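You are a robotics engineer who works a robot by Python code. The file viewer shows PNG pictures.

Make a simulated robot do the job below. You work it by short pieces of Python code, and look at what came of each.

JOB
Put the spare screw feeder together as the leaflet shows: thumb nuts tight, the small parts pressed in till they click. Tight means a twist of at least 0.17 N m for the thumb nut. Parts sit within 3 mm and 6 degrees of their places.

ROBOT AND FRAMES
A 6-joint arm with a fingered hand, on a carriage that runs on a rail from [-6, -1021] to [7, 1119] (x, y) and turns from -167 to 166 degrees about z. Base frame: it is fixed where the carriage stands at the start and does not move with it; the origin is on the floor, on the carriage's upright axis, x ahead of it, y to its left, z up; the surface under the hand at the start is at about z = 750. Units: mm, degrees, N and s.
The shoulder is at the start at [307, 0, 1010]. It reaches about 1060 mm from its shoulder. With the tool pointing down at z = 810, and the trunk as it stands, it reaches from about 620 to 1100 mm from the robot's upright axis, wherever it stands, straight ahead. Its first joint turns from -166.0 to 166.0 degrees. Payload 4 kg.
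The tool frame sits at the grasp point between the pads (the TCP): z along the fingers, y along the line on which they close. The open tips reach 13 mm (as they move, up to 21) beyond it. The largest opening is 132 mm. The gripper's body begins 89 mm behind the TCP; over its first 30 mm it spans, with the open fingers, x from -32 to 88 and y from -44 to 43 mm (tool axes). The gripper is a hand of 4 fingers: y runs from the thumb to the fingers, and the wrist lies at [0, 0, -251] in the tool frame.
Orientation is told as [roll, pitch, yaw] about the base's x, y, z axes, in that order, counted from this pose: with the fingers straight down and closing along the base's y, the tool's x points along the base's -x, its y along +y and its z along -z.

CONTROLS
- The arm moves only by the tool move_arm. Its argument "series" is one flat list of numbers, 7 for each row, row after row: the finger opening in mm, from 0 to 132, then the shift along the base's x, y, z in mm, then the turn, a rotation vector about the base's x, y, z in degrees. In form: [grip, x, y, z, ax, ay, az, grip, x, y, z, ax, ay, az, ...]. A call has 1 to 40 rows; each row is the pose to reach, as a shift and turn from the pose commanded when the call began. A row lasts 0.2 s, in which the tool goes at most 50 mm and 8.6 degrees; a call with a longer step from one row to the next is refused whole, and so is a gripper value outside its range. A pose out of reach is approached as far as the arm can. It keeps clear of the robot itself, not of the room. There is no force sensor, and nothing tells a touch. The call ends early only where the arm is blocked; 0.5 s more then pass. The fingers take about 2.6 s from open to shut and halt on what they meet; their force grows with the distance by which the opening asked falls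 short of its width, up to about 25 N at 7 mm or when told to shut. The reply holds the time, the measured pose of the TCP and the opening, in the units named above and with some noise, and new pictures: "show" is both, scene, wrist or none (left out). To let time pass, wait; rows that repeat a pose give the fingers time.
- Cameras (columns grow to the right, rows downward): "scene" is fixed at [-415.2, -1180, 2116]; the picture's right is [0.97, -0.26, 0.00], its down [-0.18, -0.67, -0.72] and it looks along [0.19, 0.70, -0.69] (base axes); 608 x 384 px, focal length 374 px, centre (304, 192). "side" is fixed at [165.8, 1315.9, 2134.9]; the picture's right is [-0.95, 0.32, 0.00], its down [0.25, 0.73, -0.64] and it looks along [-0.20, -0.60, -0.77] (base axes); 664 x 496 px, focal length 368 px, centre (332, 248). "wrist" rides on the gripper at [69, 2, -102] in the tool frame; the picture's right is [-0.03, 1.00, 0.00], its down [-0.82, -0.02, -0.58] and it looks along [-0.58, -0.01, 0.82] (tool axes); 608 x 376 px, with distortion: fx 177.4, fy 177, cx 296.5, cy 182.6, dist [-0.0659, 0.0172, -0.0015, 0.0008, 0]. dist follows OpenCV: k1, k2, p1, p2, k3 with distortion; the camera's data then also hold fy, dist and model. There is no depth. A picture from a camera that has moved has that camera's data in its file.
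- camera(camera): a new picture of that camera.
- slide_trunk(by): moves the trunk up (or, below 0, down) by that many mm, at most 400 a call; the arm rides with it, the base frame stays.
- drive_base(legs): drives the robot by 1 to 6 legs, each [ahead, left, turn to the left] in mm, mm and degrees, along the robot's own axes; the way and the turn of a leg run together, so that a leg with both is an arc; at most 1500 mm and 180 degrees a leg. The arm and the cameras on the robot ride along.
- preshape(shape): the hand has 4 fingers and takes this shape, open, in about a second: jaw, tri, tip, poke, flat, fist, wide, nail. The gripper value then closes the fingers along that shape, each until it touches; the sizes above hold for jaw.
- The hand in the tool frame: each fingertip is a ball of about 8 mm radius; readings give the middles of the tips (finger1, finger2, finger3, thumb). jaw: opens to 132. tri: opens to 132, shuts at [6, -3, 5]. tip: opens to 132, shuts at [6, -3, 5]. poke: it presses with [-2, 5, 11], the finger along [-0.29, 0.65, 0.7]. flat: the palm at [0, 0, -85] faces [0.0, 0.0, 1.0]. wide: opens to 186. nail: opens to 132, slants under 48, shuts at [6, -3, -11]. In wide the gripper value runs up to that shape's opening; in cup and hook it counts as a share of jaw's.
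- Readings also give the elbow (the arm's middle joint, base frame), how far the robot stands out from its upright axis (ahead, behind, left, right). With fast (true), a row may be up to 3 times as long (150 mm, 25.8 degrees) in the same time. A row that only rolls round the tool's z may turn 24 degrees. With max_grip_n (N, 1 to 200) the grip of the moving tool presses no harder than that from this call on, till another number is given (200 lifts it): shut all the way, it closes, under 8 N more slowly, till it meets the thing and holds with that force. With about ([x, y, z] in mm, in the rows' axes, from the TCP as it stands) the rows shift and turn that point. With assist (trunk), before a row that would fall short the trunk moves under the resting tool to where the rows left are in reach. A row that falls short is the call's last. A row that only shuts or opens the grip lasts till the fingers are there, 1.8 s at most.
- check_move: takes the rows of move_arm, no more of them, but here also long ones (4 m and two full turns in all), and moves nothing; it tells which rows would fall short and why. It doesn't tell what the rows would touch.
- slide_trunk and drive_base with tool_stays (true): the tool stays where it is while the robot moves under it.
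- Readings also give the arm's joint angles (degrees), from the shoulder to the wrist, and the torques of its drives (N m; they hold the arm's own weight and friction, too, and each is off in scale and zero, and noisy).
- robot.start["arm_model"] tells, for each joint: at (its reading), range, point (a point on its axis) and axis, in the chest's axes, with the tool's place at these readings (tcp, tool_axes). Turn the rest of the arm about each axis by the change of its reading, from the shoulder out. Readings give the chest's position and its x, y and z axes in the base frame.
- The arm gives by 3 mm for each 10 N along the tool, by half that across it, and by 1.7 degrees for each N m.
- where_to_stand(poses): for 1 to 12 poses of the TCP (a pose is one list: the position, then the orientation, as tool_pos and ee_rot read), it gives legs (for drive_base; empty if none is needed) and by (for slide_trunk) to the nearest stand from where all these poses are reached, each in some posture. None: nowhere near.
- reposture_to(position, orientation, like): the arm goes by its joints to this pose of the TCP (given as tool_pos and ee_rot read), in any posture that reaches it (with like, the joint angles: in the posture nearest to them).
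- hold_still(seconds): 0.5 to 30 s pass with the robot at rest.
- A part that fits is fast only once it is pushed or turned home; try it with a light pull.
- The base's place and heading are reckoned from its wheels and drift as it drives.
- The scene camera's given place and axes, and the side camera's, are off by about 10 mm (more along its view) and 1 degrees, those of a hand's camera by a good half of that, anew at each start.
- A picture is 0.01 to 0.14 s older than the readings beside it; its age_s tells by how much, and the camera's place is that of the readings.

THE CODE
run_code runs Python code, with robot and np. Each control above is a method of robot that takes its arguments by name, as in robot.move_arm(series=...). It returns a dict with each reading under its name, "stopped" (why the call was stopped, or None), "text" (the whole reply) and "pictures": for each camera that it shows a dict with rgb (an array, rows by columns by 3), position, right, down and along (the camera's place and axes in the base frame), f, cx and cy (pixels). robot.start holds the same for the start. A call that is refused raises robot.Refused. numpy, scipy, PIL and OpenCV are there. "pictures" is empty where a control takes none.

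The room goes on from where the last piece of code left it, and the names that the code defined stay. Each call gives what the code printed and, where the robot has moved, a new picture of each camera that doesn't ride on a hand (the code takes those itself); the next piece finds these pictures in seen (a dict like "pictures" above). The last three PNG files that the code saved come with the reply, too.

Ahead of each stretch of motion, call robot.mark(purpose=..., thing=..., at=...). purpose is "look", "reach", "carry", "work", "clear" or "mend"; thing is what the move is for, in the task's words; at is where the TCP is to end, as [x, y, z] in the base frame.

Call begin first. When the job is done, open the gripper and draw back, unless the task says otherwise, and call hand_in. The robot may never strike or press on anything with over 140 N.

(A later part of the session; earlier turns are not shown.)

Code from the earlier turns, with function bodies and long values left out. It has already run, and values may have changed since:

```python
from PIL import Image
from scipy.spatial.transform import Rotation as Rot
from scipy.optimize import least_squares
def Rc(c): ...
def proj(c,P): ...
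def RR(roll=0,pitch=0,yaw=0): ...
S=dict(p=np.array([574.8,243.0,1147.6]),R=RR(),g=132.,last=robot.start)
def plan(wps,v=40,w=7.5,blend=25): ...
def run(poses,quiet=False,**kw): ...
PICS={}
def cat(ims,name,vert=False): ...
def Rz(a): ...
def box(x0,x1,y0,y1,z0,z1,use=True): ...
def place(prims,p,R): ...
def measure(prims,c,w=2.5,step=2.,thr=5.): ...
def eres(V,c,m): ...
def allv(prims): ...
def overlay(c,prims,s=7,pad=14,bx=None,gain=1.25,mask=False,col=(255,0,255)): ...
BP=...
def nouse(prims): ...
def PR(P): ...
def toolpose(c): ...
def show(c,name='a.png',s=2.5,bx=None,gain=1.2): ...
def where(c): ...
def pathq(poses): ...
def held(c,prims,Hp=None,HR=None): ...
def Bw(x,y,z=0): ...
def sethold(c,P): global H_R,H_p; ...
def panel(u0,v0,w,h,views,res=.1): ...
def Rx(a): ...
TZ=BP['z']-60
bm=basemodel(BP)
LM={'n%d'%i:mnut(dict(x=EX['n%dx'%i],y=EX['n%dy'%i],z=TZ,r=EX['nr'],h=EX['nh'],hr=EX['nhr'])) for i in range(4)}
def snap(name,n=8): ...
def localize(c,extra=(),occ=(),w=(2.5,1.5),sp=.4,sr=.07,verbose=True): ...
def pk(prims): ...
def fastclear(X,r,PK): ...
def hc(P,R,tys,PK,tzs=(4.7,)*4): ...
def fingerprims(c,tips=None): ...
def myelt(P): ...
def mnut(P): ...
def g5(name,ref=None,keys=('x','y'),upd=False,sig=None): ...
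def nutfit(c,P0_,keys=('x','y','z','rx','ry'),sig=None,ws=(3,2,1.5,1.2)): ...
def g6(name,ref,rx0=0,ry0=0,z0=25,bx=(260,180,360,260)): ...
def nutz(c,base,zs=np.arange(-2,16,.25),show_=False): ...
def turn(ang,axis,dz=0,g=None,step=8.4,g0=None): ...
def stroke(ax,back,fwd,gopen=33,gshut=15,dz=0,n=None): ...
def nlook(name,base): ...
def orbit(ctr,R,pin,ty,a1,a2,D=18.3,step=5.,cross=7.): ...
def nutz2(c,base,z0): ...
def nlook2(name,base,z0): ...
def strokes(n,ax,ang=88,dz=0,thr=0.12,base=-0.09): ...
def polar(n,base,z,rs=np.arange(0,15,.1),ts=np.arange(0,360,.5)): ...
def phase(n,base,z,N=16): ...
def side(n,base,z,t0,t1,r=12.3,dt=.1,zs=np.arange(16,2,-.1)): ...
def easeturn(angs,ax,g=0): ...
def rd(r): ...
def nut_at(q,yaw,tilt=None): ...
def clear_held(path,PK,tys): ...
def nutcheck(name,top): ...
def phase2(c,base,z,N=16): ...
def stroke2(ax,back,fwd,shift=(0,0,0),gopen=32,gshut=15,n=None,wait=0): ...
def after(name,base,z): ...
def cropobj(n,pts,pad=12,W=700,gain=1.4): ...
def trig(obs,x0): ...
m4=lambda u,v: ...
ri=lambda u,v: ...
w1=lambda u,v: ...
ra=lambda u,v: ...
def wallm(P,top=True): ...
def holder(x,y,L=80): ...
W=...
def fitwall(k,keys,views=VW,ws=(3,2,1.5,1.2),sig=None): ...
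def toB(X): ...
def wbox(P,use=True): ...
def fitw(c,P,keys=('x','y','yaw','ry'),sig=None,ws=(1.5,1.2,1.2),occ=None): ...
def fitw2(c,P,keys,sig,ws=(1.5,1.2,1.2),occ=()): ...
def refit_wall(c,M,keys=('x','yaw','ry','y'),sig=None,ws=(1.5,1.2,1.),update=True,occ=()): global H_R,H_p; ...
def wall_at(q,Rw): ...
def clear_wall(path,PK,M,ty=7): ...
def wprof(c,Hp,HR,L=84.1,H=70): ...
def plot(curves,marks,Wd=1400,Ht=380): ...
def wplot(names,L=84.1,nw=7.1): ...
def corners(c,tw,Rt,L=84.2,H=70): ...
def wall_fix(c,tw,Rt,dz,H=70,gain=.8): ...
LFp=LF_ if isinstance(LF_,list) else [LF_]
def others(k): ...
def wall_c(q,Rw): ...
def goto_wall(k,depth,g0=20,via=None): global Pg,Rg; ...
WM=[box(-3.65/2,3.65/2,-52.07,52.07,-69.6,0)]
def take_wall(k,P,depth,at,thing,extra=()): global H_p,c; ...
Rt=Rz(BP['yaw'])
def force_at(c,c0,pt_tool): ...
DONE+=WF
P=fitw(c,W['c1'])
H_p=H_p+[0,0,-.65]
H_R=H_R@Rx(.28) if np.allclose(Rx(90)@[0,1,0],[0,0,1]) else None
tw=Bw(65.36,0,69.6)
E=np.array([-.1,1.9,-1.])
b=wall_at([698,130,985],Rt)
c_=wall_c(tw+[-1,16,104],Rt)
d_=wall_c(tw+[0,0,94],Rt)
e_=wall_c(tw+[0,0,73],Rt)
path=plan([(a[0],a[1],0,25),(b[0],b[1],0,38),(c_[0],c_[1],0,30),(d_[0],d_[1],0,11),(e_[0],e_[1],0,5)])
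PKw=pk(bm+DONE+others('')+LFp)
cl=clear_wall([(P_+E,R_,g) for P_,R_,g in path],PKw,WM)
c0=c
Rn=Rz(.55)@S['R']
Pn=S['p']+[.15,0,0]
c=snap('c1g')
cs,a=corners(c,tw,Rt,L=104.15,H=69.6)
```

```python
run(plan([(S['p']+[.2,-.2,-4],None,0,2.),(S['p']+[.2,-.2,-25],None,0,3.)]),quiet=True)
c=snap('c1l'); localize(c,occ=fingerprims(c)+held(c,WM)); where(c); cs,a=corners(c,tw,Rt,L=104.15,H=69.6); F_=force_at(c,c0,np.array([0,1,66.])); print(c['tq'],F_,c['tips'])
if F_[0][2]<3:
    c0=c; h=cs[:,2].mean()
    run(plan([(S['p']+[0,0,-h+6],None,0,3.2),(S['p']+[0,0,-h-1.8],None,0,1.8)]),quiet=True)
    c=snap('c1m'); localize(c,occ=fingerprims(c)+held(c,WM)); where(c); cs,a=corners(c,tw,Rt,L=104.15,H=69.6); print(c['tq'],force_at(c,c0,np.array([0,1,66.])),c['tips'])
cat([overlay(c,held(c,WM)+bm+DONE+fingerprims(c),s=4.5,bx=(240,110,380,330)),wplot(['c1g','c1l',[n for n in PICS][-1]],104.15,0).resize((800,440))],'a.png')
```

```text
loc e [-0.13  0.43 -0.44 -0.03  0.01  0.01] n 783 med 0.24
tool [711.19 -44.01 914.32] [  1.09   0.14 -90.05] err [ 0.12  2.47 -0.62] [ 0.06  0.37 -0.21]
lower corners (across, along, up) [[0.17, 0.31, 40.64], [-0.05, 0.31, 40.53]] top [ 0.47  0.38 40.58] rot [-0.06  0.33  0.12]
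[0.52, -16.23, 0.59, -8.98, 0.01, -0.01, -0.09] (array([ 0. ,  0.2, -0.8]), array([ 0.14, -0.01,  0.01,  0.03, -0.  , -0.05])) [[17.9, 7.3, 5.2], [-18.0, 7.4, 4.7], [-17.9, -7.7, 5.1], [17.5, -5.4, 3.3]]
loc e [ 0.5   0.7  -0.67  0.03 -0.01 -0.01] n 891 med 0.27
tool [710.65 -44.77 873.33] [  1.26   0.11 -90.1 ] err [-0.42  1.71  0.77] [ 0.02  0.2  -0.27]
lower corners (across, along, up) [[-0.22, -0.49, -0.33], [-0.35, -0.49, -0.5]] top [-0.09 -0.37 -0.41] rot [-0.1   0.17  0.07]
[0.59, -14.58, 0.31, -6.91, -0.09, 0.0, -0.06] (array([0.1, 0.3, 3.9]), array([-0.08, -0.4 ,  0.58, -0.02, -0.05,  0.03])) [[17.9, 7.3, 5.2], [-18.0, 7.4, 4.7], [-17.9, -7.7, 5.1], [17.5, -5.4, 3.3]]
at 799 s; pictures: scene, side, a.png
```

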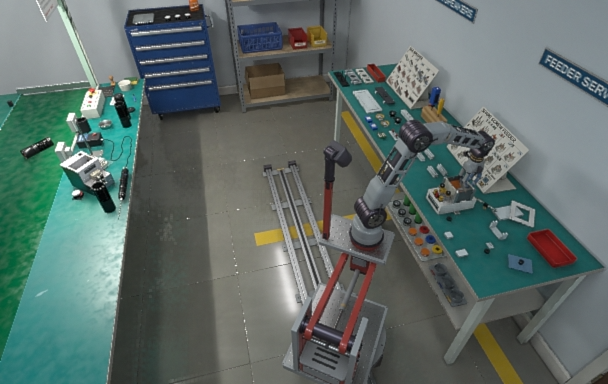

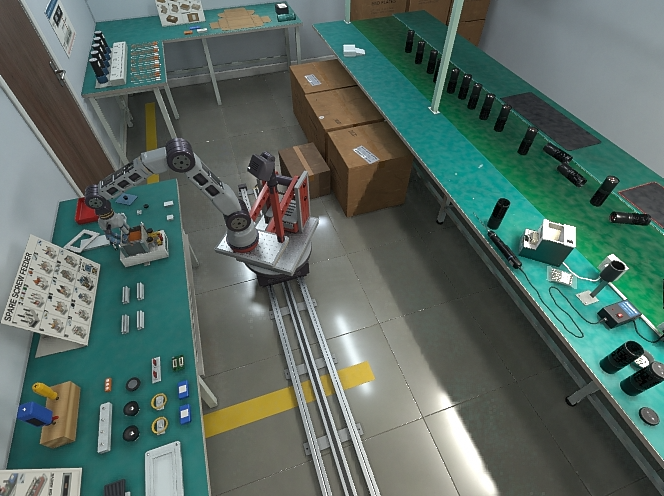

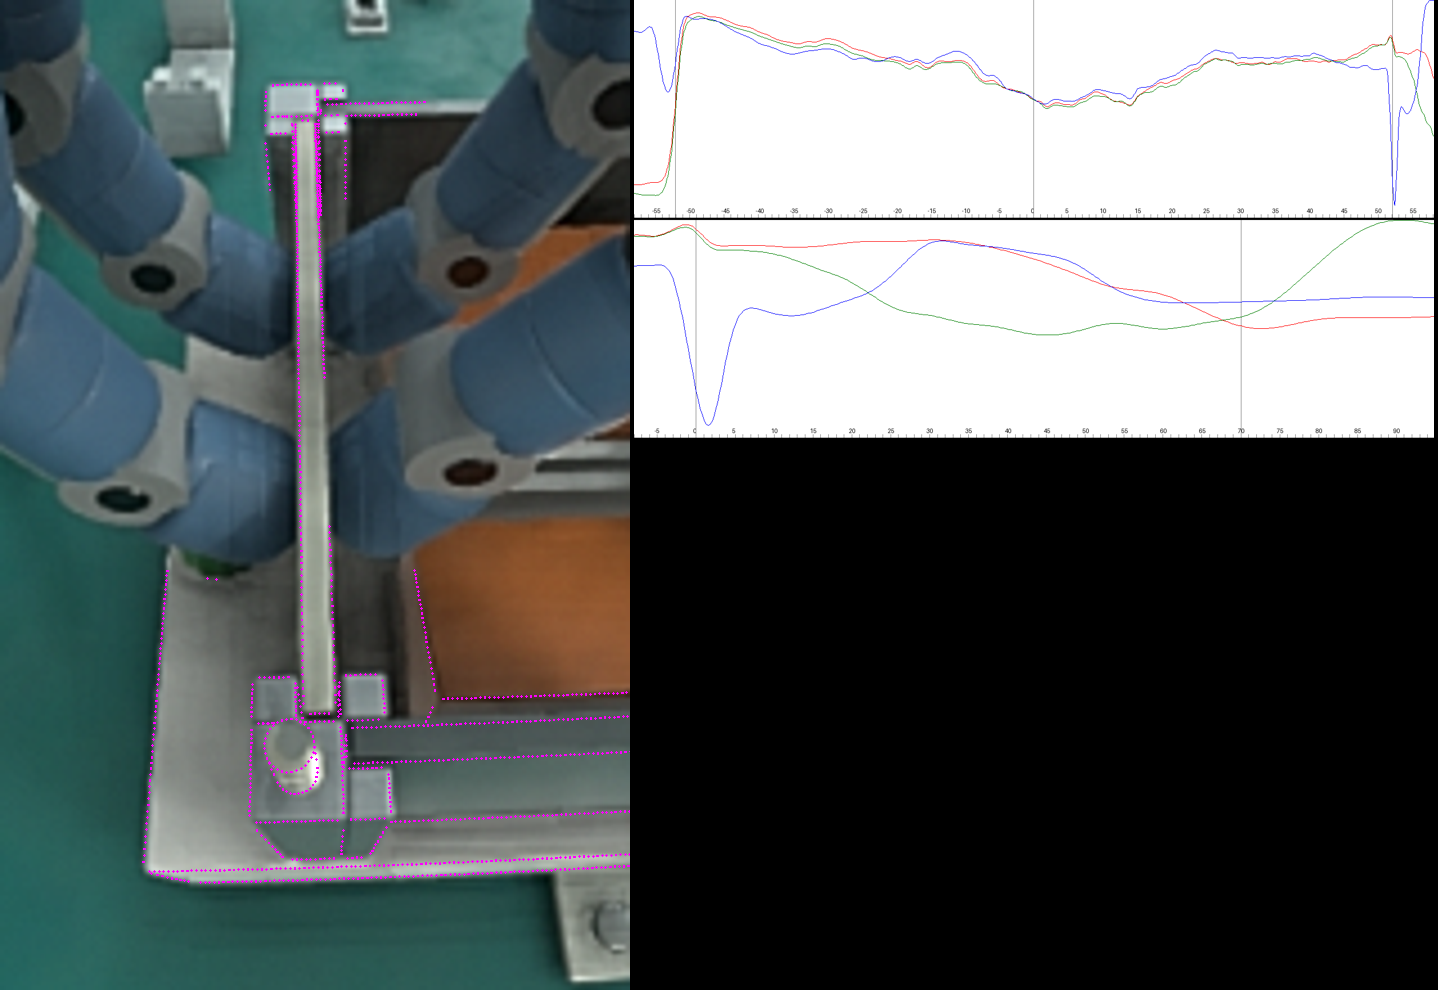

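```python
WB=place([box(-1.83,1.83,-52.07,52.07,-69.3,0)],Bw(65.36,0,69.3),Rt); DONE+=WB
pts=np.array([[760,-60,750],[840,-60,770],[760,-200,750],[840,-200,775]])
res=[]
for n,c_ in PICS.items():
    if n.startswith('_') or 'mask' not in c_: continue
    X=(pts-c_['position'])@Rc(c_).T
    if (X[:,2]<20).any(): continue
    uv=proj(c_,pts); ins=((uv>0)&(uv<[607,375])).all(1).mean(); res.append((round(float(np.linalg.norm(pts.mean(0)-c_['position']))),float(round(ins,2)),n))
print(sorted([r for r in res if r[1]>.7])[:40])
cat([cat([cropobj(n,pts,W=690,gain=1.5) for n in pr],None) for pr in(('m1','m2'),('rc','rm'))],'a.png',True)
cat([Image.fromarray(panel(128,-45,88,105,[v],.14)) for v in('L2','L3')],'b.png')
```

```text
[(220, 1.0, 'g8'), (221, 0.75, 'm1'), (221, 1.0, 'g10'), (222, 1.0, 'g7'), (222, 1.0, 'g9'), (225, 1.0, 'g6'), (229, 1.0, 'g5'), (231, 0.75, 'rd'), (231, 1.0, 'g4'), (231, 1.0, 'rb'), (232, 0.75, 'rc'), (232, 1.0, 'g4b'), (239, 1.0, 'g11'), (250, 0.75, 'rf'), (253, 0.75, 're'), (271, 1.0, 'rg'), (277, 1.0, 'rl'), (278, 1.0, 'c1m'), (279, 1.0, 'rk'), (280, 1.0, 'y2b'), (283, 1.0, 'rj'), (284, 1.0, 'w8'), (287, 1.0, 'w7'), (290, 1.0, 'w6'), (291, 1.0, 'w5'), (291, 1.0, 'y2a'), (298, 1.0, 'd1i'), (299, 1.0, 'ri'), (307, 1.0, 'p21'), (311, 1.0, 'c1l'), (317, 1.0, 'p20'), (320, 1.0, 'c2m'), (320, 1.0, 'd1h'), (321, 1.0, 'p19'), (322, 1.0, 'b0'), (323, 1.0, 'b1'), (323, 1.0, 's13'), (323, 1.0, 's14'), (323, 1.0, 's15'), (323, 1.0, 's16')]
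at 799 s; pictures: a.png, b.png
```

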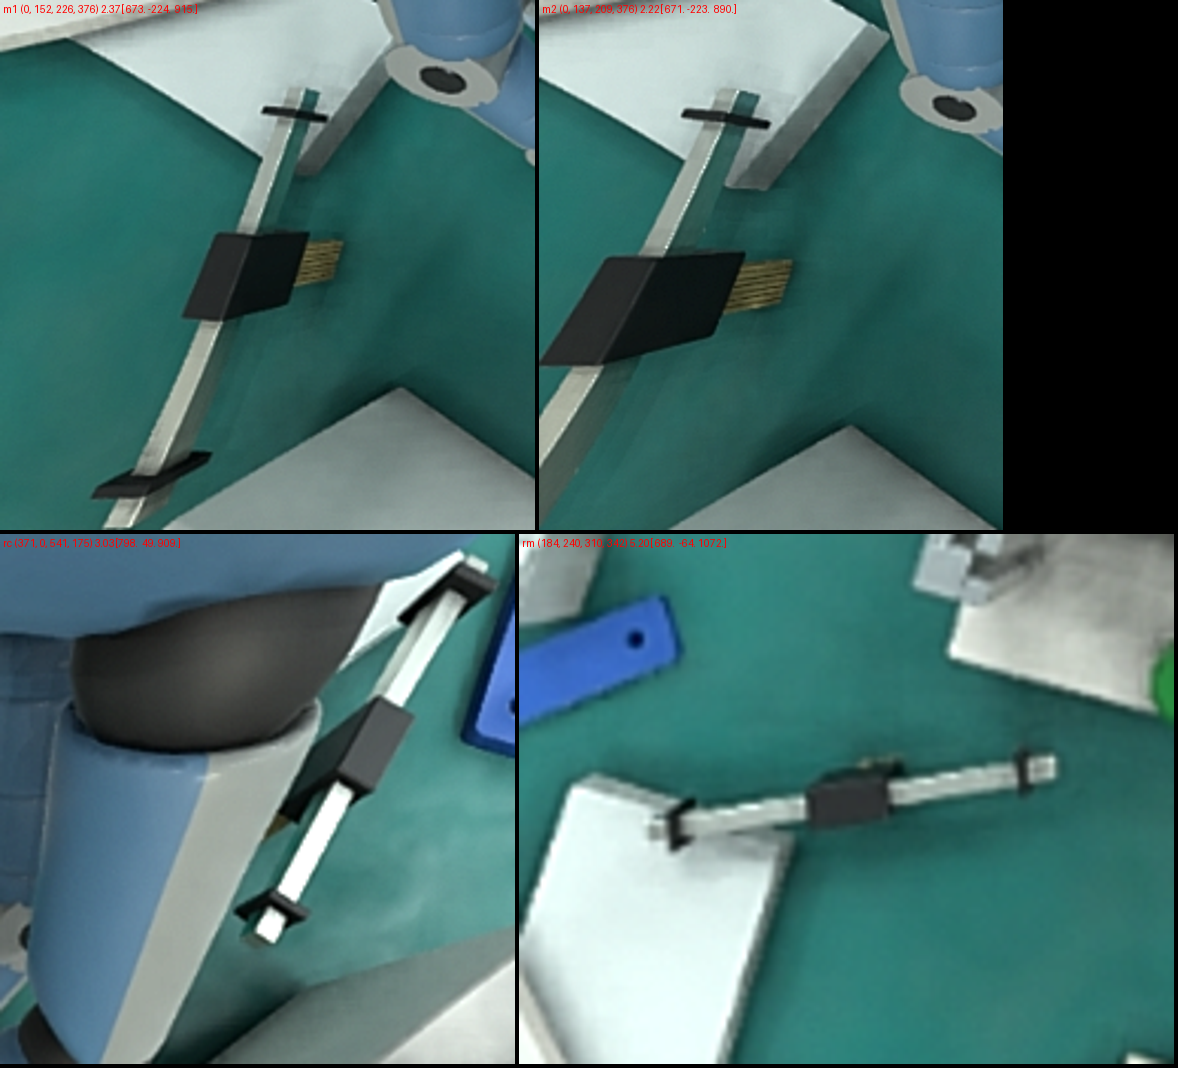

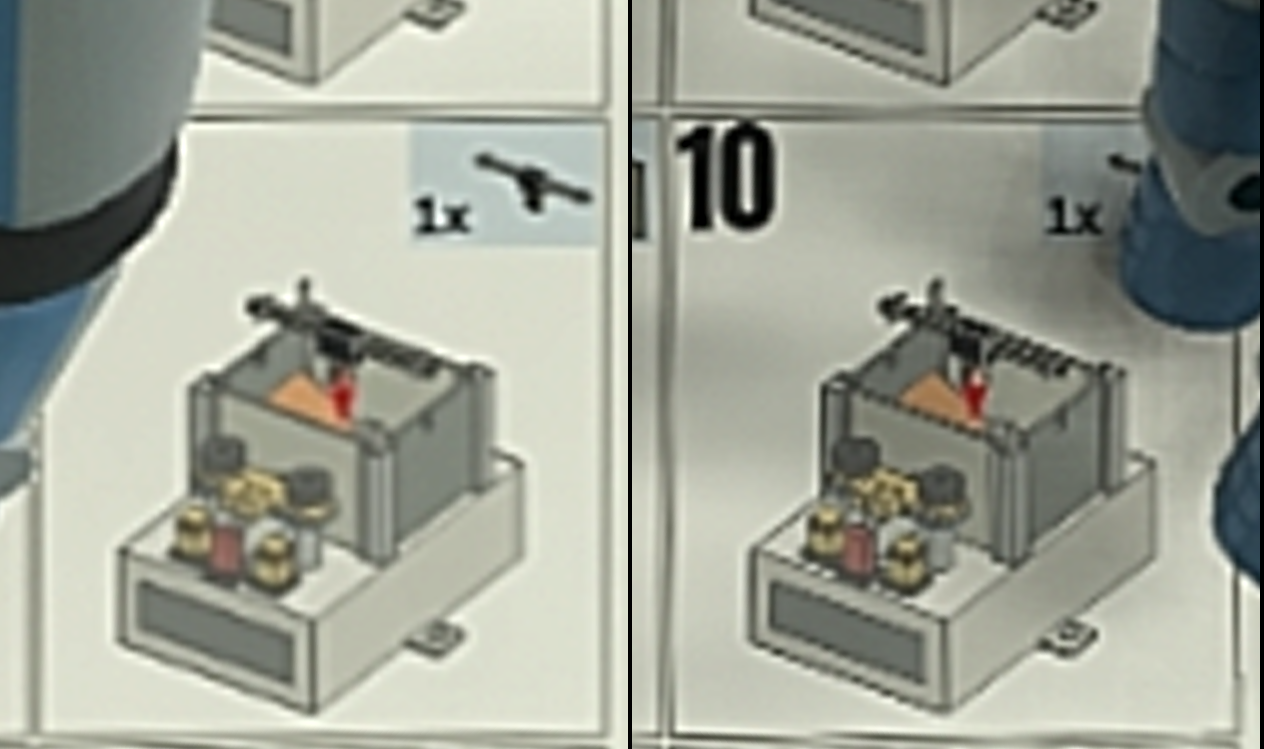

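```python
m1=lambda u,v:('m1',(u/2.37-.5,152+v/2.37-.5)); rc=lambda u,v:('rc',(371+u/3.03-.5,(v-534)/3.03-.5)); rm=lambda u,v:('rm',(184+(u-519)/5.2-.5,240+(v-534)/5.2-.5)); m2=lambda u,v:('m2',((u-539)/2.22-.5,137+v/2.22-.5))
x0=np.array([800,-130,780.])
for o in([m1(218,234),rc(384,698),rm(810,826)],[m1(251,235),rc(414,713),rm(808,786)],[m1(219,319),rc(366,795),rm(886,776)],[m1(184,316),rc(338,775),rm(889,815)]): print(trig(o,x0))
print('ends',trig([m1(297,88),rc(476,560),rm(648,828)],x0),trig([rc(262,935),rm(1056,766)],x0))
print('block low',trig([m1(309,233),m2(745,252)],x0),trig([m1(289,302),m2(712,336)],x0),'bristle',trig([m1(343,242),m2(793,261)],x0),trig([m1(334,277),m2(779,302)],x0))
cat([cat([cropobj(n,pts,W=460,gain=1.5) for n in pr],None) for pr in(('g8','rb','rd'),('rl','ri','b0'),('d2b','s13','p21'))],'a.png',True)
```

```text
(array([ 803.7, -138.7,  785.8]), np.float64(0.6))
(array([ 795.3, -143.1,  785.4]), np.float64(1.2))
(array([ 786.4, -120.7,  784.4]), np.float64(0.9))
(array([ 795.2, -117. ,  784.9]), np.float64(1.2))
ends (array([ 818.7, -184.5,  782.7]), np.float64(0.8)) (array([772.3, -74.6, 782.2]), np.float64(0.5))
block low (array([ 796.3, -141.7,  765.7]), np.float64(0.2)) (array([ 783.8, -123.3,  769.3]), np.float64(0.6)) bristle (array([ 795.7, -136.9,  749.3]), np.float64(0.3)) (array([ 787.8, -127.1,  752.7]), np.float64(0.1))
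at 799 s; pictures: a.png
```

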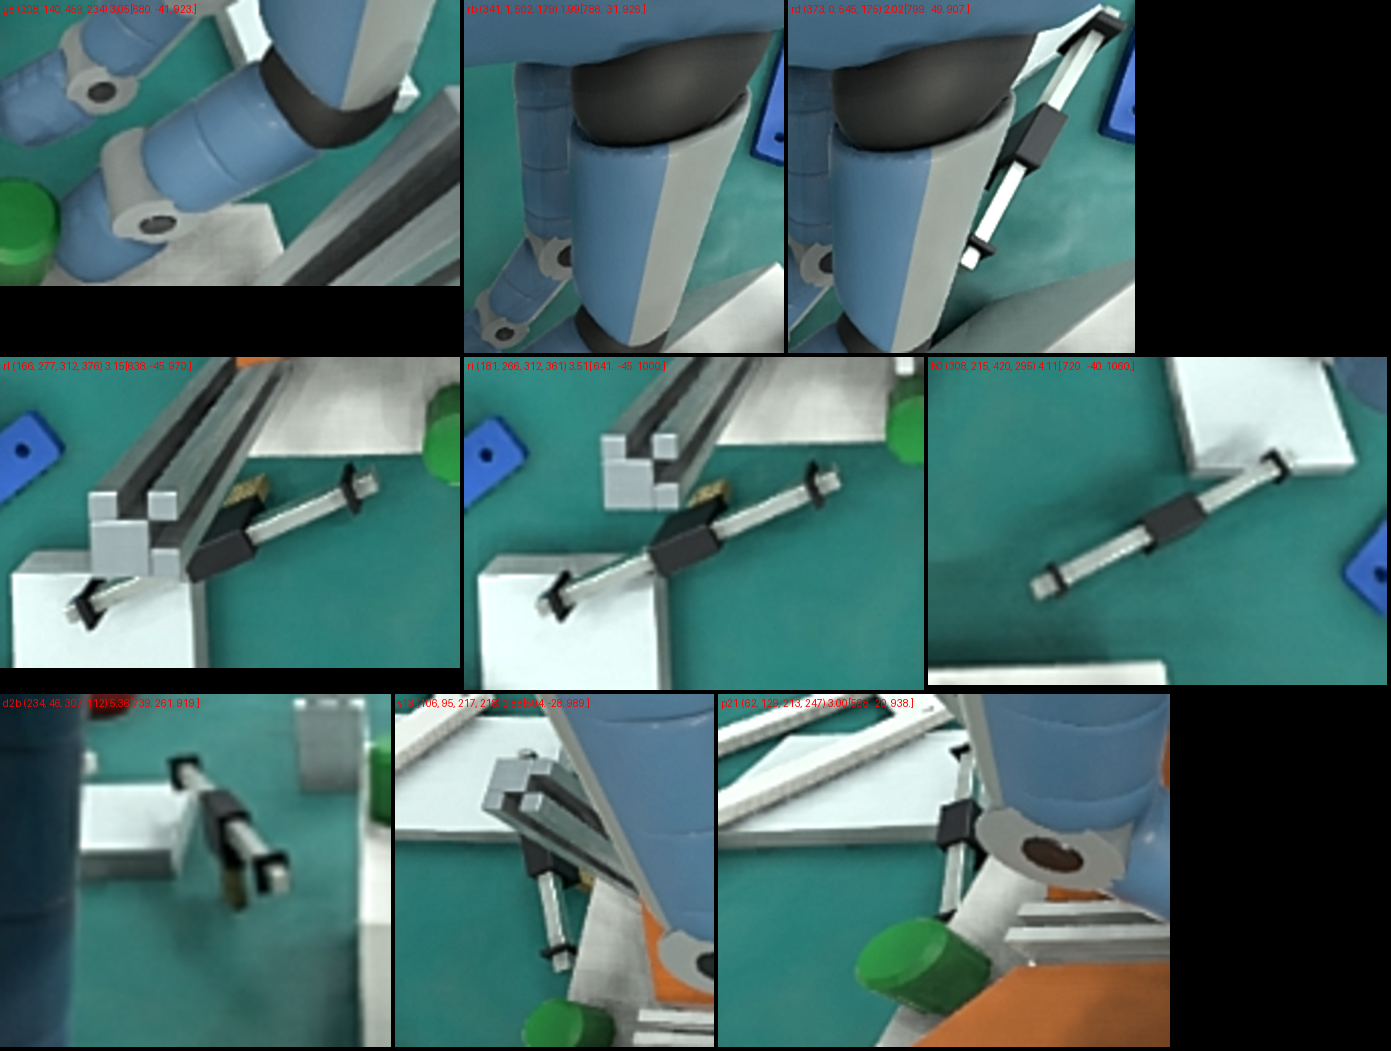

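```python
def brushm(P):
    """origin on the shaft's axis at its middle; shaft along y"""
    a=P['a']/2; s=P['s']/2; w=P['w']/2; l=P['l']/2
    return [box(-a,a,-P['L']/2,P['L']/2,-a,a)]+[box(-s,s,k*(P['c']-P['t']/2),k*(P['c']+P['t']/2),-P['s2']/2,P['s2']/2) for k in(-1,1)]+[box(-w,w,-l,l,-P['b'],P['u']),box(-P['bw']/2,P['bw']/2,-P['bl']/2,P['bl']/2,TZ-BR0,-P['b'])]
BR0=779.7
def mbrush(P): return place(brushm(P),*PR(P))
BR=dict(x=795.3,y=-129.7,z=779.7,yaw=22.9,rx=0,ry=0,a=5.8,L=119.3,c=51,t=2,s=12,s2=12,w=10,l=23.5,b=12,u=5.2,bw=5,bl=14)
vw=['m1','m2','rc','rd','rm','ri','b0']
def fitmulti(fn,P,keys,views,occ=(),ws=(3,2,1.5,1.2),sig=None,step=.8):
    P=dict(P); cs=[PICS[v] if isinstance(v,str) else v for v in views]; p0=np.array([P[q] for q in keys],float); sg=np.array([(sig or {}).get(q,3.) for q in keys]); occs=[nouse(list(occ)+fingerprims(c)) for c in cs]
    for w in ws:
        M=[measure(fn(P)+o,c,w,step,4.) for c,o in zip(cs,occs)]
        def f(x):
            V=allv(fn({**P,**dict(zip(keys,x))})); return np.concatenate([eres(V,c,m)/.35 for c,m in zip(cs,M) if m is not None]+[(x-p0)/sg])
        s_=least_squares(f,[P[q] for q in keys],loss='soft_l1' if w>1.6 else 'cauchy'); P.update(dict(zip(keys,map(float,s_.x))))
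    sd_=np.sqrt(np.diag(np.linalg.inv(s_.jac.T@s_.jac))); print(' '.join('%s=%.2f(%.2f)'%(q,P[q],e) for q,e in zip(keys,sd_)),'| n',len(s_.fun),'med',round(np.median(np.abs(s_.fun))*.35,2)); return P
BR=fitmulti(mbrush,BR,['x','y','z','yaw','rx','ry','a','L','c','t','s','s2','w','l','b','u','bw','bl'],vw,occ=bm,ws=(2.5,2,1.5,1.2,1.2))
pr=mbrush(BR)
cat([overlay('m1',pr,s=4.5),overlay('m2',pr,s=4,bx=(0,160,130,376)),overlay('rc',pr+fingerprims(PICS['rc']),s=5,bx=(440,0,545,145))],'a.png')
```

```text
x=795.46(0.03) y=-129.53(0.03) z=779.34(0.03) yaw=23.07(0.05) rx=0.03(0.04) ry=-3.52(0.16) a=5.71(0.02) L=119.31(0.12) c=50.70(0.03) t=2.80(0.04) s=11.34(0.11) s2=11.43(0.11) w=11.07(0.06) l=23.90(0.05) b=13.26(0.06) u=5.73(0.03) bw=9.13(0.23) bl=13.66(0.10) | n 3005 med 0.11
at 799 s; pictures: a.png
```

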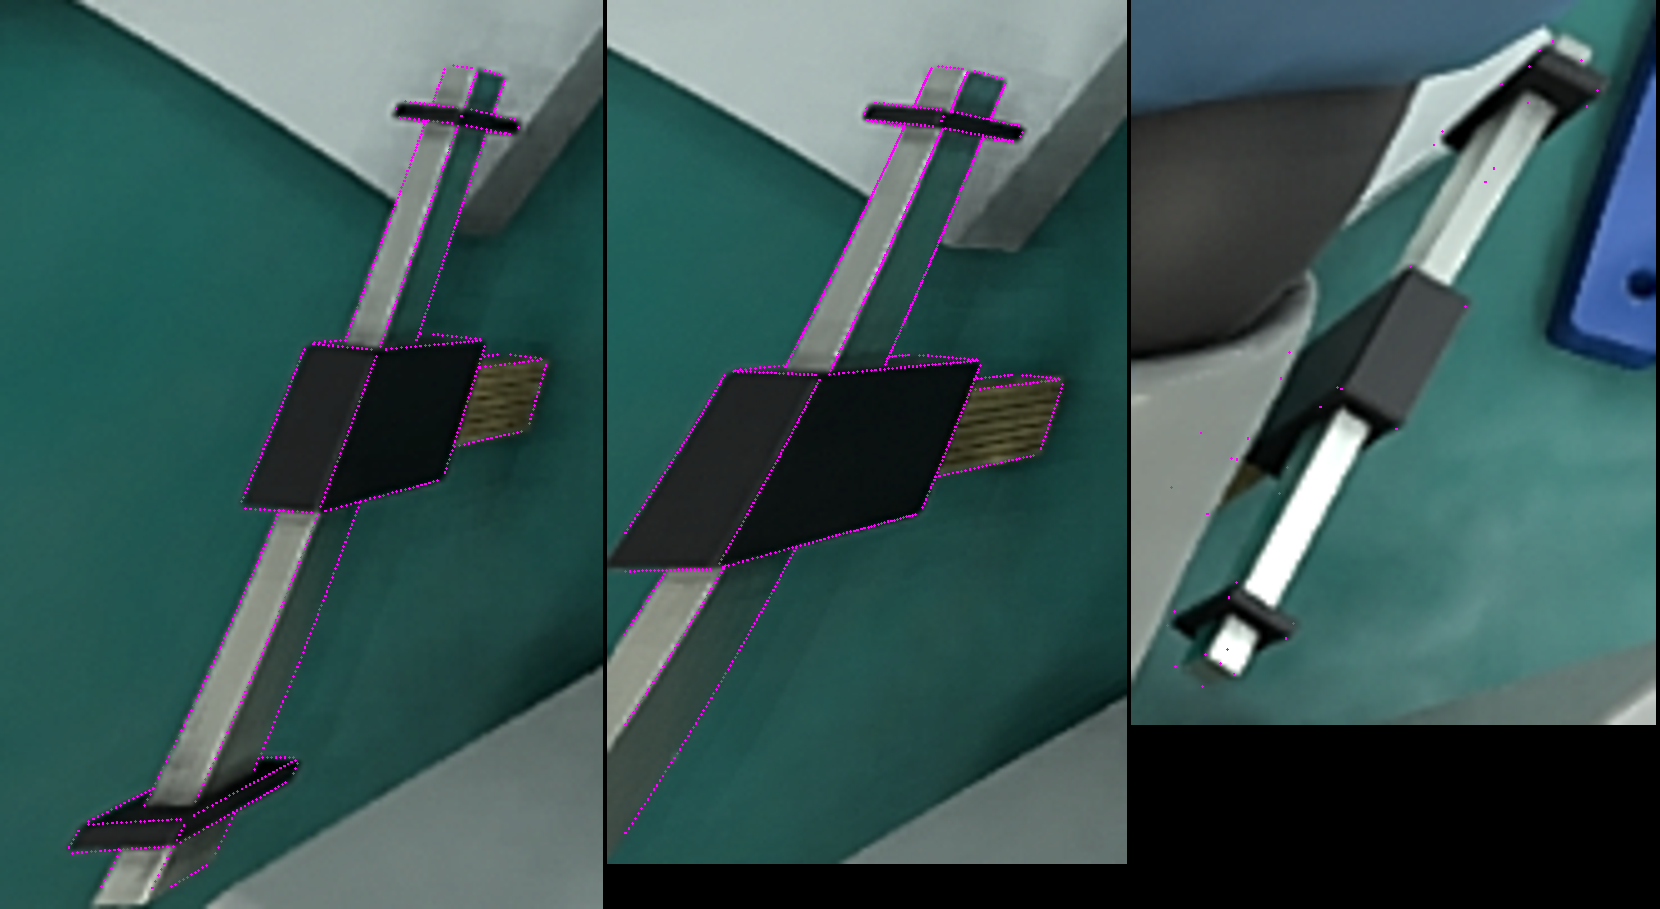

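```python
BR['ry']=0; BR=fitmulti(mbrush,BR,['x','y','z','yaw','a','L','c','t','s','s2','w','l','b','u','bw','bl'],vw,occ=bm,ws=(1.5,1.2,1.2))
p0=S['p'].copy(); R0_=S['R']
Rg=RR(0,0,-90+BR['yaw']); Pg=np.array([BR['x'],BR['y'],BR['z']+5]); Ph=Pg+[0,-1,28]
sv=dict(S); S['g']=18
path1=[(p0,R0_,18)]+plan([(p0+[0,0,14],R0_,18,7),(p0+[3,-2,42],R0_,20,18)])
S['p'],S['R'],S['g']=path1[-1]
path2=plan([([770,-100,912],RR(0,0,-75),26,28),(Ph+[0,0,45],Rg,30,28),(Ph+[0,0,12],Rg,30,18),(Ph,Rg,30,7)])
S.update(sv)
envB=bm+DONE+sum(LM.values(),[])+LFp; PKb=pk(envB+mbrush(BR))
cl=[hc(P,R,g/2+8.2,PKb)[0] for P,R,g in path1+path2]; print(cl); print(pathq(path1+path2)[::4]); print('grasp',hc(Pg,Rg,23,pk(envB)),'place',[hc(Bw(20.26,0,66.9),RR(0,0,-90.3),t,pk(bm+DONE)) for t in(9,14,18,22)]); assert min(cl)>1.5
robot.mark(purpose='clear',thing='rear wall',at=[float(x) for x in path1[-1][0]])
run(path1,quiet=True)
robot.mark(purpose='reach',thing='brush shaft',at=[float(x) for x in Pg])
r=run(path2)
c=snap('ba'); localize(c,occ=fingerprims(c)+mbrush(BR)); where(c)
B2=fitmulti(mbrush,BR,['x','y','yaw','ry'],[c],ws=(1.5,1.2,1.2))
overlay(c,mbrush(B2)+fingerprims(c)+bm+DONE+sum(LM.values(),[]),s=2.3,bx=(0,0,608,376)).save('a.png')
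```

```text
x=795.47(0.03) y=-129.54(0.02) z=779.02(0.03) yaw=23.09(0.02) a=6.05(0.02) L=119.22(0.12) c=50.71(0.03) t=2.86(0.05) s=11.02(0.14) s2=11.73(0.16) w=11.74(0.06) l=23.68(0.06) b=12.21(0.04) u=5.77(0.03) bw=5.62(0.18) bl=13.77(0.11) | n 3002 med 0.14
[7.0, 7.0, 7.1, 12.4, 25.1, 21.3, 25.6, 28.3, 20.0, 24.9, 27.5, 22.3, 18.3, 15.9]
[[ 49.9   15.22  97.08   0.03  66.25   2.28   0.  ]
 [ 50.14  14.31  91.81   0.04  72.42   2.04   0.  ]
 [ 56.78  25.43  79.66   0.    74.92 -23.24   0.  ]
 [ 58.2   29.65  83.24   0.    67.11 -28.94   0.  ]]
grasp (11.8, 0, [18.0, -42.0, -26.0]) place [(9.5, 55, [-18.0, -26.0, -10.0]), (6.0, 55, [-18.0, -31.0, -12.0]), (4.2, 55, [-18.0, -35.0, -13.0]), (2.2, 55, [-18.0, -36.0, -11.0])]
t 803.6 pos [795.4, -128.0, 811.0] rot [0.1, 0.2, -67.1] grip 31.1 | cmd [ 795.47 -130.54  812.02] [  0.     0.   -66.91] | q [58.0, 30.0, 0.0, 83.8, 0.3, 66.2, -28.8] stopped: None
loc e [ 0.44 -0.11 -0.12  0.05  0.05  0.09] n 502 med 0.16
tool [ 795.52 -128.71  811.03] [  0.08   0.26 -66.9 ] err [ 0.04  1.83 -1.  ] [0.27 0.03 0.  ]
x=795.03(0.06) y=-129.63(0.05) yaw=23.19(0.04) ry=1.03(0.91) | n 444 med 0.15
at 804 s; pictures: scene, side, a.png
```

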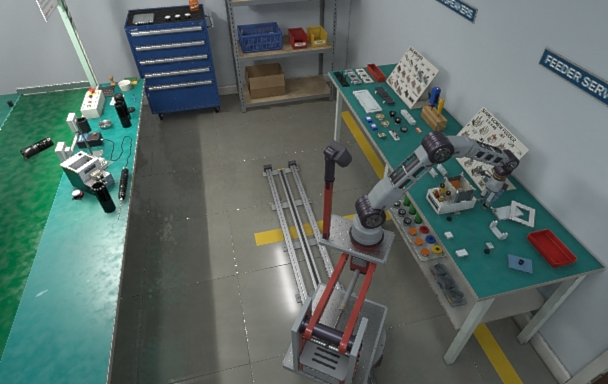

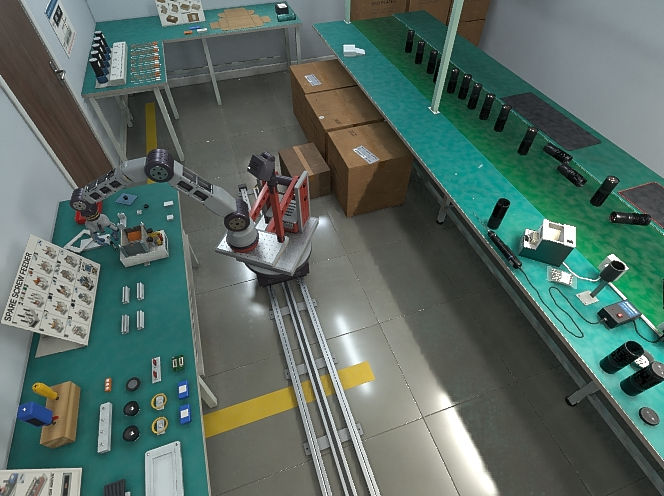

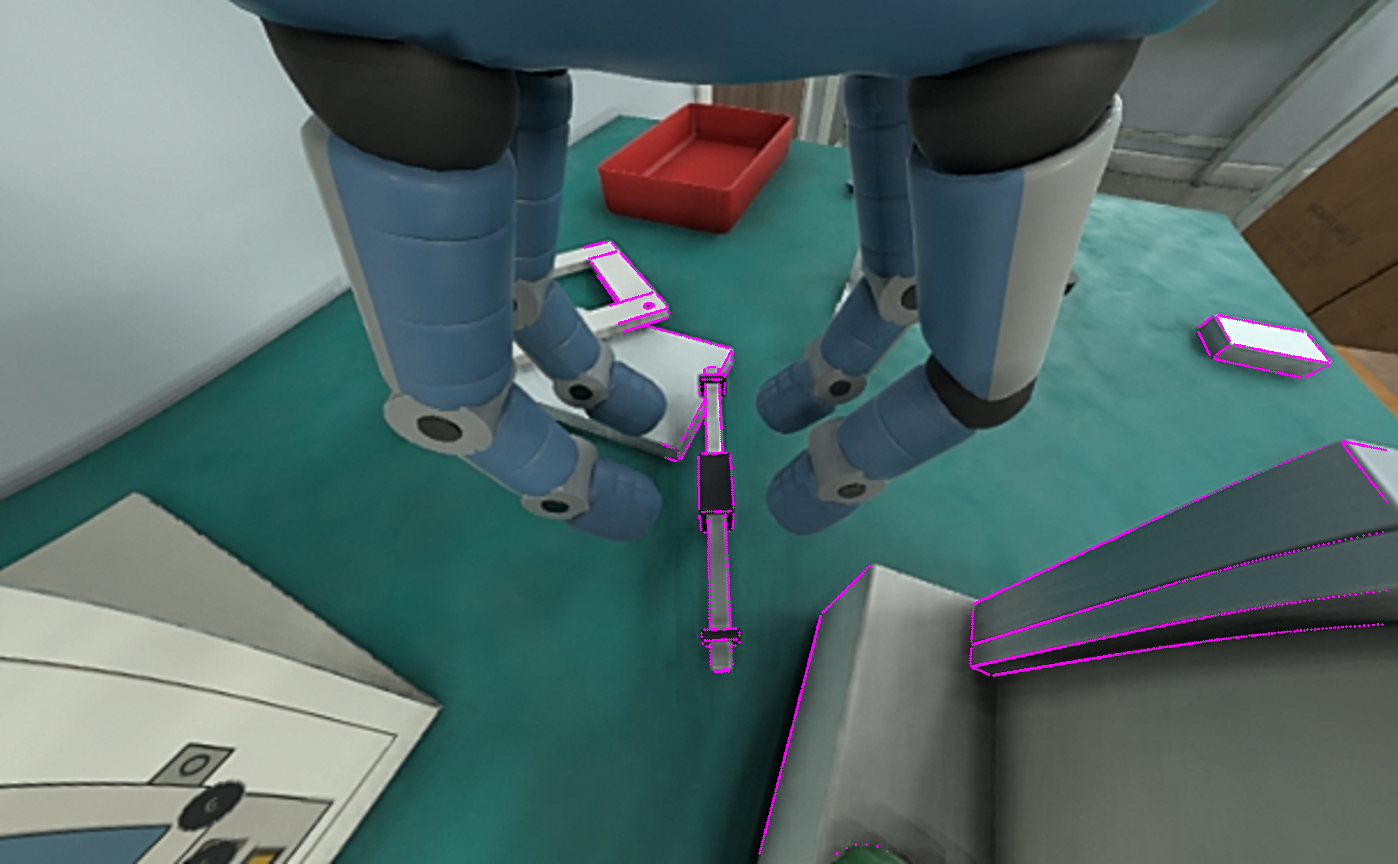

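```python
p,R=toolpose(c); err=p-c['cmd'][0]
Pg=np.array([B2['x'],B2['y'],BR['z']+4.5])-Rg@[0,.6,0]; Pc=Pg-err*[.8,.9,.9]
run(plan([(Pc+[0,0,8],Rg,28,6),(Pc,Rg,24,4)]),quiet=True)
c=snap('bb'); localize(c,occ=fingerprims(c)+mbrush(BR)); p,R=where(c)
B2=fitmulti(mbrush,BR,['x','y','yaw'],[c],ws=(1.5,1.2,1.2)); print(R.T@(PR(B2)[0]-p),c['tips'])
overlay(c,mbrush(B2),s=5,pad=25).save('a.png')
```

```text
loc e [ 0.28  0.37 -0.49  0.06 -0.01  0.09] n 197 med 0.11
tool [ 794.35 -130.43  782.84] [  0.1    0.3  -66.93] err [-0.09  1.09 -1.59] [ 0.32  0.02 -0.02]
x=795.14(0.02) y=-129.76(0.03) yaw=23.06(0.03) | n 508 med 0.15
[0.28 0.98 3.82] [[17.6, 20.1, 6.8], [-17.7, 20.4, 5.1], [-18.3, -19.9, 5.0], [17.9, -19.5, 4.0]]
at 805 s; pictures: scene, side, a.png
```

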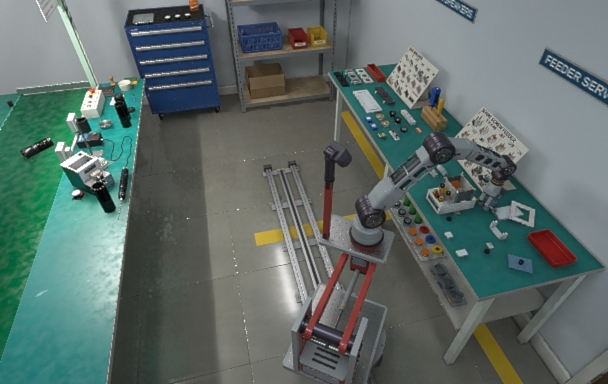

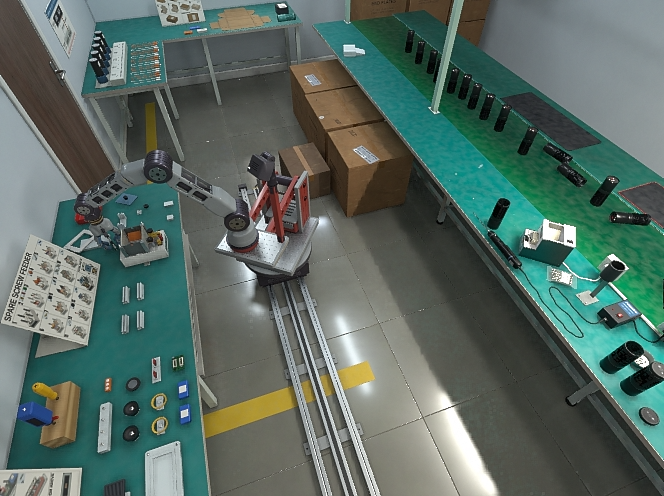

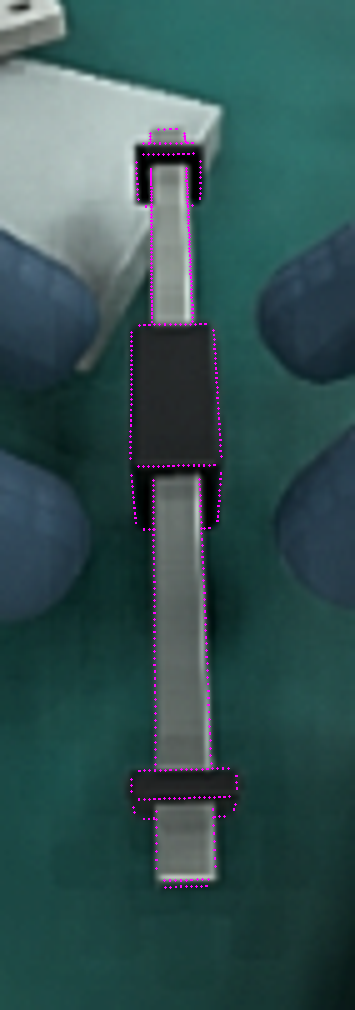

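```python
sethold(c,B2); BM=brushm(BR)
run([(S['p']+[0,0,.3],S['R'],14),(S['p']+[0,0,.3],S['R'],0),(S['p']+[0,0,.3],S['R'],0)],max_grip_n=14)
robot.mark(purpose='carry',thing='brush shaft',at=[float(x) for x in Bw(20.26,0,66)])
run(plan([(S['p']+[0,0,6],None,0,3),(S['p']+[0,0,24],None,0,9)]),quiet=True)
c=snap('bc'); localize(c,occ=fingerprims(c)+held(c,BM)); p,R=where(c); print(c['tips'])
def refit_b(c,M,keys=('x','y','z','yaw','rx','ry'),sig=None,ws=(2.5,1.5,1.2,1.2),occ=()):
    return refit_wall(c,M,keys=keys,sig=sig or dict(x=1,y=1,z=1,yaw=2,rx=1.5,ry=5),ws=ws,occ=occ)
refit_b(c,BM); print(H_p)
overlay(c,held(c,BM),s=5,pad=25).save('a.png')
```

```text
hold [0.28 0.98 3.82] [  0.27   0.1  -89.99]
t 807.3 pos [794.3, -130.6, 783.6] rot [0.1, 0.2, -67.1] grip 5.1 | cmd [ 794.44 -131.51  784.72] [  0.     0.   -66.91] | q [58.2, 31.2, 0.0, 86.2, 0.3, 62.6, -29.0] stopped: None
loc e [ 0.83 -0.46 -0.75  0.08 -0.02  0.11] n 449 med 0.22
tool [ 794.96 -129.22  807.7 ] [  0.13   0.25 -66.92] err [ 0.52  2.3  -1.02] [ 0.28 -0.02 -0.02]
[[18.0, 7.9, 4.6], [-18.6, 9.6, 3.7], [-18.3, -8.1, 3.9], [18.6, -9.0, 5.5]]
x=-0.91(0.02) y=-1.02(0.08) z=-1.55(0.25) yaw=1.17(0.04) rx=-1.63(0.22) ry=-2.08(0.32) | n 594 med 0.22
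[-0.74  0.06  5.36]
at 809 s; pictures: scene, side, a.png
```

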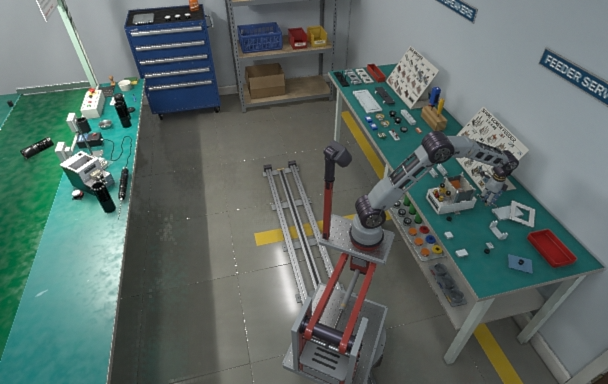

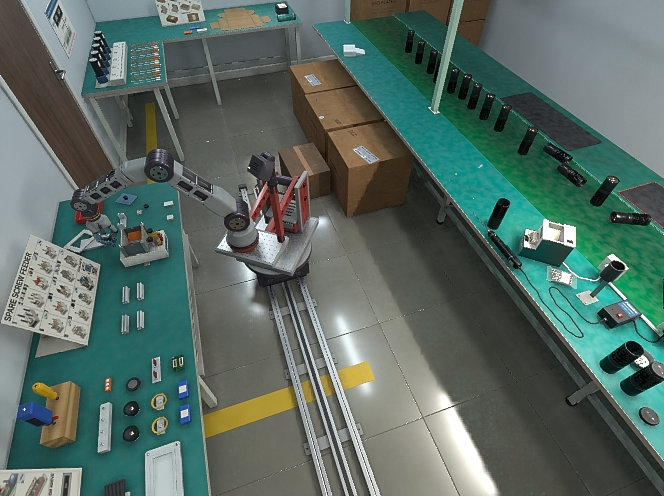

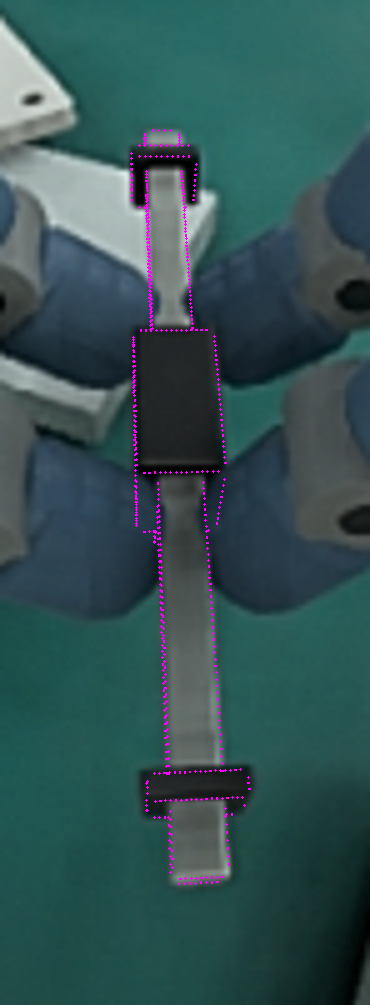

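```python
Hs=(H_p.copy(),H_R.copy())
sethold(PICS['bb'],B2); Pb=refit_wall(PICS['bb'],BM,keys=('x','y','z','yaw','rx','ry'),sig=dict(x=1,y=1,z=1,yaw=2,rx=1.5,ry=5),ws=(2.5,1.5,1.2,1.2),update=False)
Pc_=refit_wall(c,BM,keys=('x','y','z','yaw','rx','ry'),sig=dict(x=1,y=.3,z=.3,yaw=2,rx=.5,ry=5),ws=(2.5,1.5,1.2,1.2),update=True); print(H_p)
bx=(280,130,345,320)
cat([show('bb',None,5,bx,1.6),show('bc',None,5,bx,1.6),overlay(c,held(c,BM),s=5,bx=bx,gain=1.6)],'a.png')
```

```text
hold [0.28 0.98 3.82] [  0.27   0.1  -89.99]
x=-0.01(0.03) y=0.07(0.06) z=0.16(0.12) yaw=0.00(0.03) rx=0.09(0.14) ry=0.32(0.45) | n 699 med 0.14
x=-0.91(0.02) y=-1.01(0.08) z=-1.52(0.25) yaw=1.16(0.04) rx=-1.60(0.22) ry=-2.11(0.32) | n 594 med 0.21
[-0.74  0.06  5.33]
at 809 s; pictures: a.png
```

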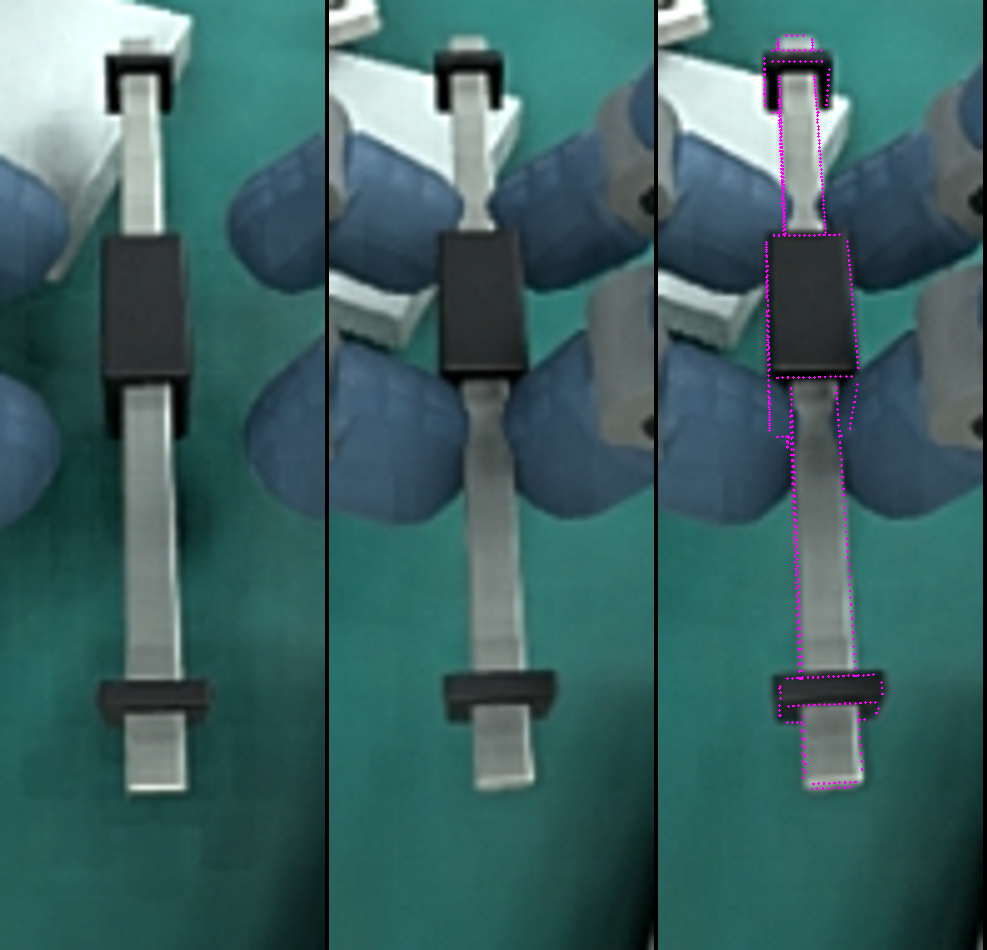

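```python
sethold(PICS['bb'],B2); H_p=H_p+[-.7,0,0]; refit_b(c,BM,keys=('x','yaw','ry'),occ=[])
tb=Bw(20.26,0,62.0); Rt=Rz(BP['yaw']); E=np.array([0,1.8,-1.]); ER=Rot.from_rotvec(np.radians([-.1,-.25,.1])).as_matrix()
def clear_pts(path,PK,G,r,ty=9):
    return [(hc(P,R,ty,PK)[0],round(float(fastclear((G@H_R.T+H_p)@R.T+P,np.full(len(G),r),PK)[0]),1)) for P,R,g in path]
GB=np.array([[0,y,0] for y in np.linspace(-57,57,20)]+[[x,y,z] for x in(-3,3) for y in(-50,50) for z in(-3,3)]+[[0,y,z] for y in(-5,5) for z in(-26,-18)]+[[x,y,-10] for x in(-3,3) for y in(-9,9)])
a=wall_at([793,-128,880],Rz(18)); b=wall_at([760,-105,928],Rz(9)); c_=wall_c(tb+[22,-8,62],Rz(1)); d_=wall_c(tb+[0,0,42],Rt); e_=wall_c(tb+[0,0,14.5],Rt)
path=plan([(a[0],a[1],0,26),(b[0],b[1],0,28),(c_[0],c_[1],0,26),(d_[0],d_[1],0,16),(e_[0],e_[1],0,6)])
PKb=pk(envB); cl=clear_pts(path,PKb,GB,3.); print(cl); assert min(min(x) for x in cl)>2.
run(path)
c=snap('bd'); localize(c,occ=fingerprims(c)+held(c,BM)); where(c); refit_b(c,BM,keys=('x','yaw','ry')); corners(c,tb,Rt,L=110.4,H=0)
NOT=[q for s_ in(-1,1) for q in place([box(-3.55,3.55,-1.83,1.83,-10.3,0)],Bw(20.26,55.19*s_,69.3),Rt)]
cat([overlay(c,held(c,BM)+bm+DONE+fingerprims(c)+NOT,s=4.5,bx=(255,120,370,330)),show(c,None,4.5,(255,120,370,330),1.5)],'a.png')
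```

```text
hold [0.28 0.98 3.82] [  0.27   0.1  -89.99]
x=-0.92(0.03) yaw=1.04(0.03) ry=-0.61(0.40) | n 582 med 0.21
[(26.8, 29.8), (30.4, 47.3), (37.7, 54.1), (36.7, 50.2), (44.1, 45.7), (45.6, 34.9), (42.2, 24.8), (44.3, 24.7), (47.6, 32.5), (42.8, 34.3), (40.5, 30.9), (36.4, 24.8), (31.9, 19.2), (27.5, 13.6), (23.0, 8.0), (18.5, 2.5)]
t 812.1 pos [665.6, -44.8, 891.8] rot [-0.6, 0.6, -91.1] grip 5.1 | cmd [666.32 -45.93 891.19] [ -0.26   0.16 -91.22] | q [49.7, 9.9, 0.0, 101.3, 0.7, 69.2, 3.5] stopped: None
loc e [ 0.92  0.6  -0.55 -0.02  0.01  0.04] n 861 med 0.25
tool [666.35 -44.14 891.35] [ -0.51   0.61 -91.07] err [0.03 1.79 0.16] [0.45 0.25 0.15]
x=-0.11(0.02) yaw=-0.04(0.03) ry=1.45(0.42) | n 552 med 0.2
lower corners (across, along, up) [[0.12, 0.02, 15.32], [-0.28, 0.01, 16.0]] top [-0.08  0.02 15.66] rot [0.35 1.45 0.21]
at 812 s; pictures: scene, side, a.png
```

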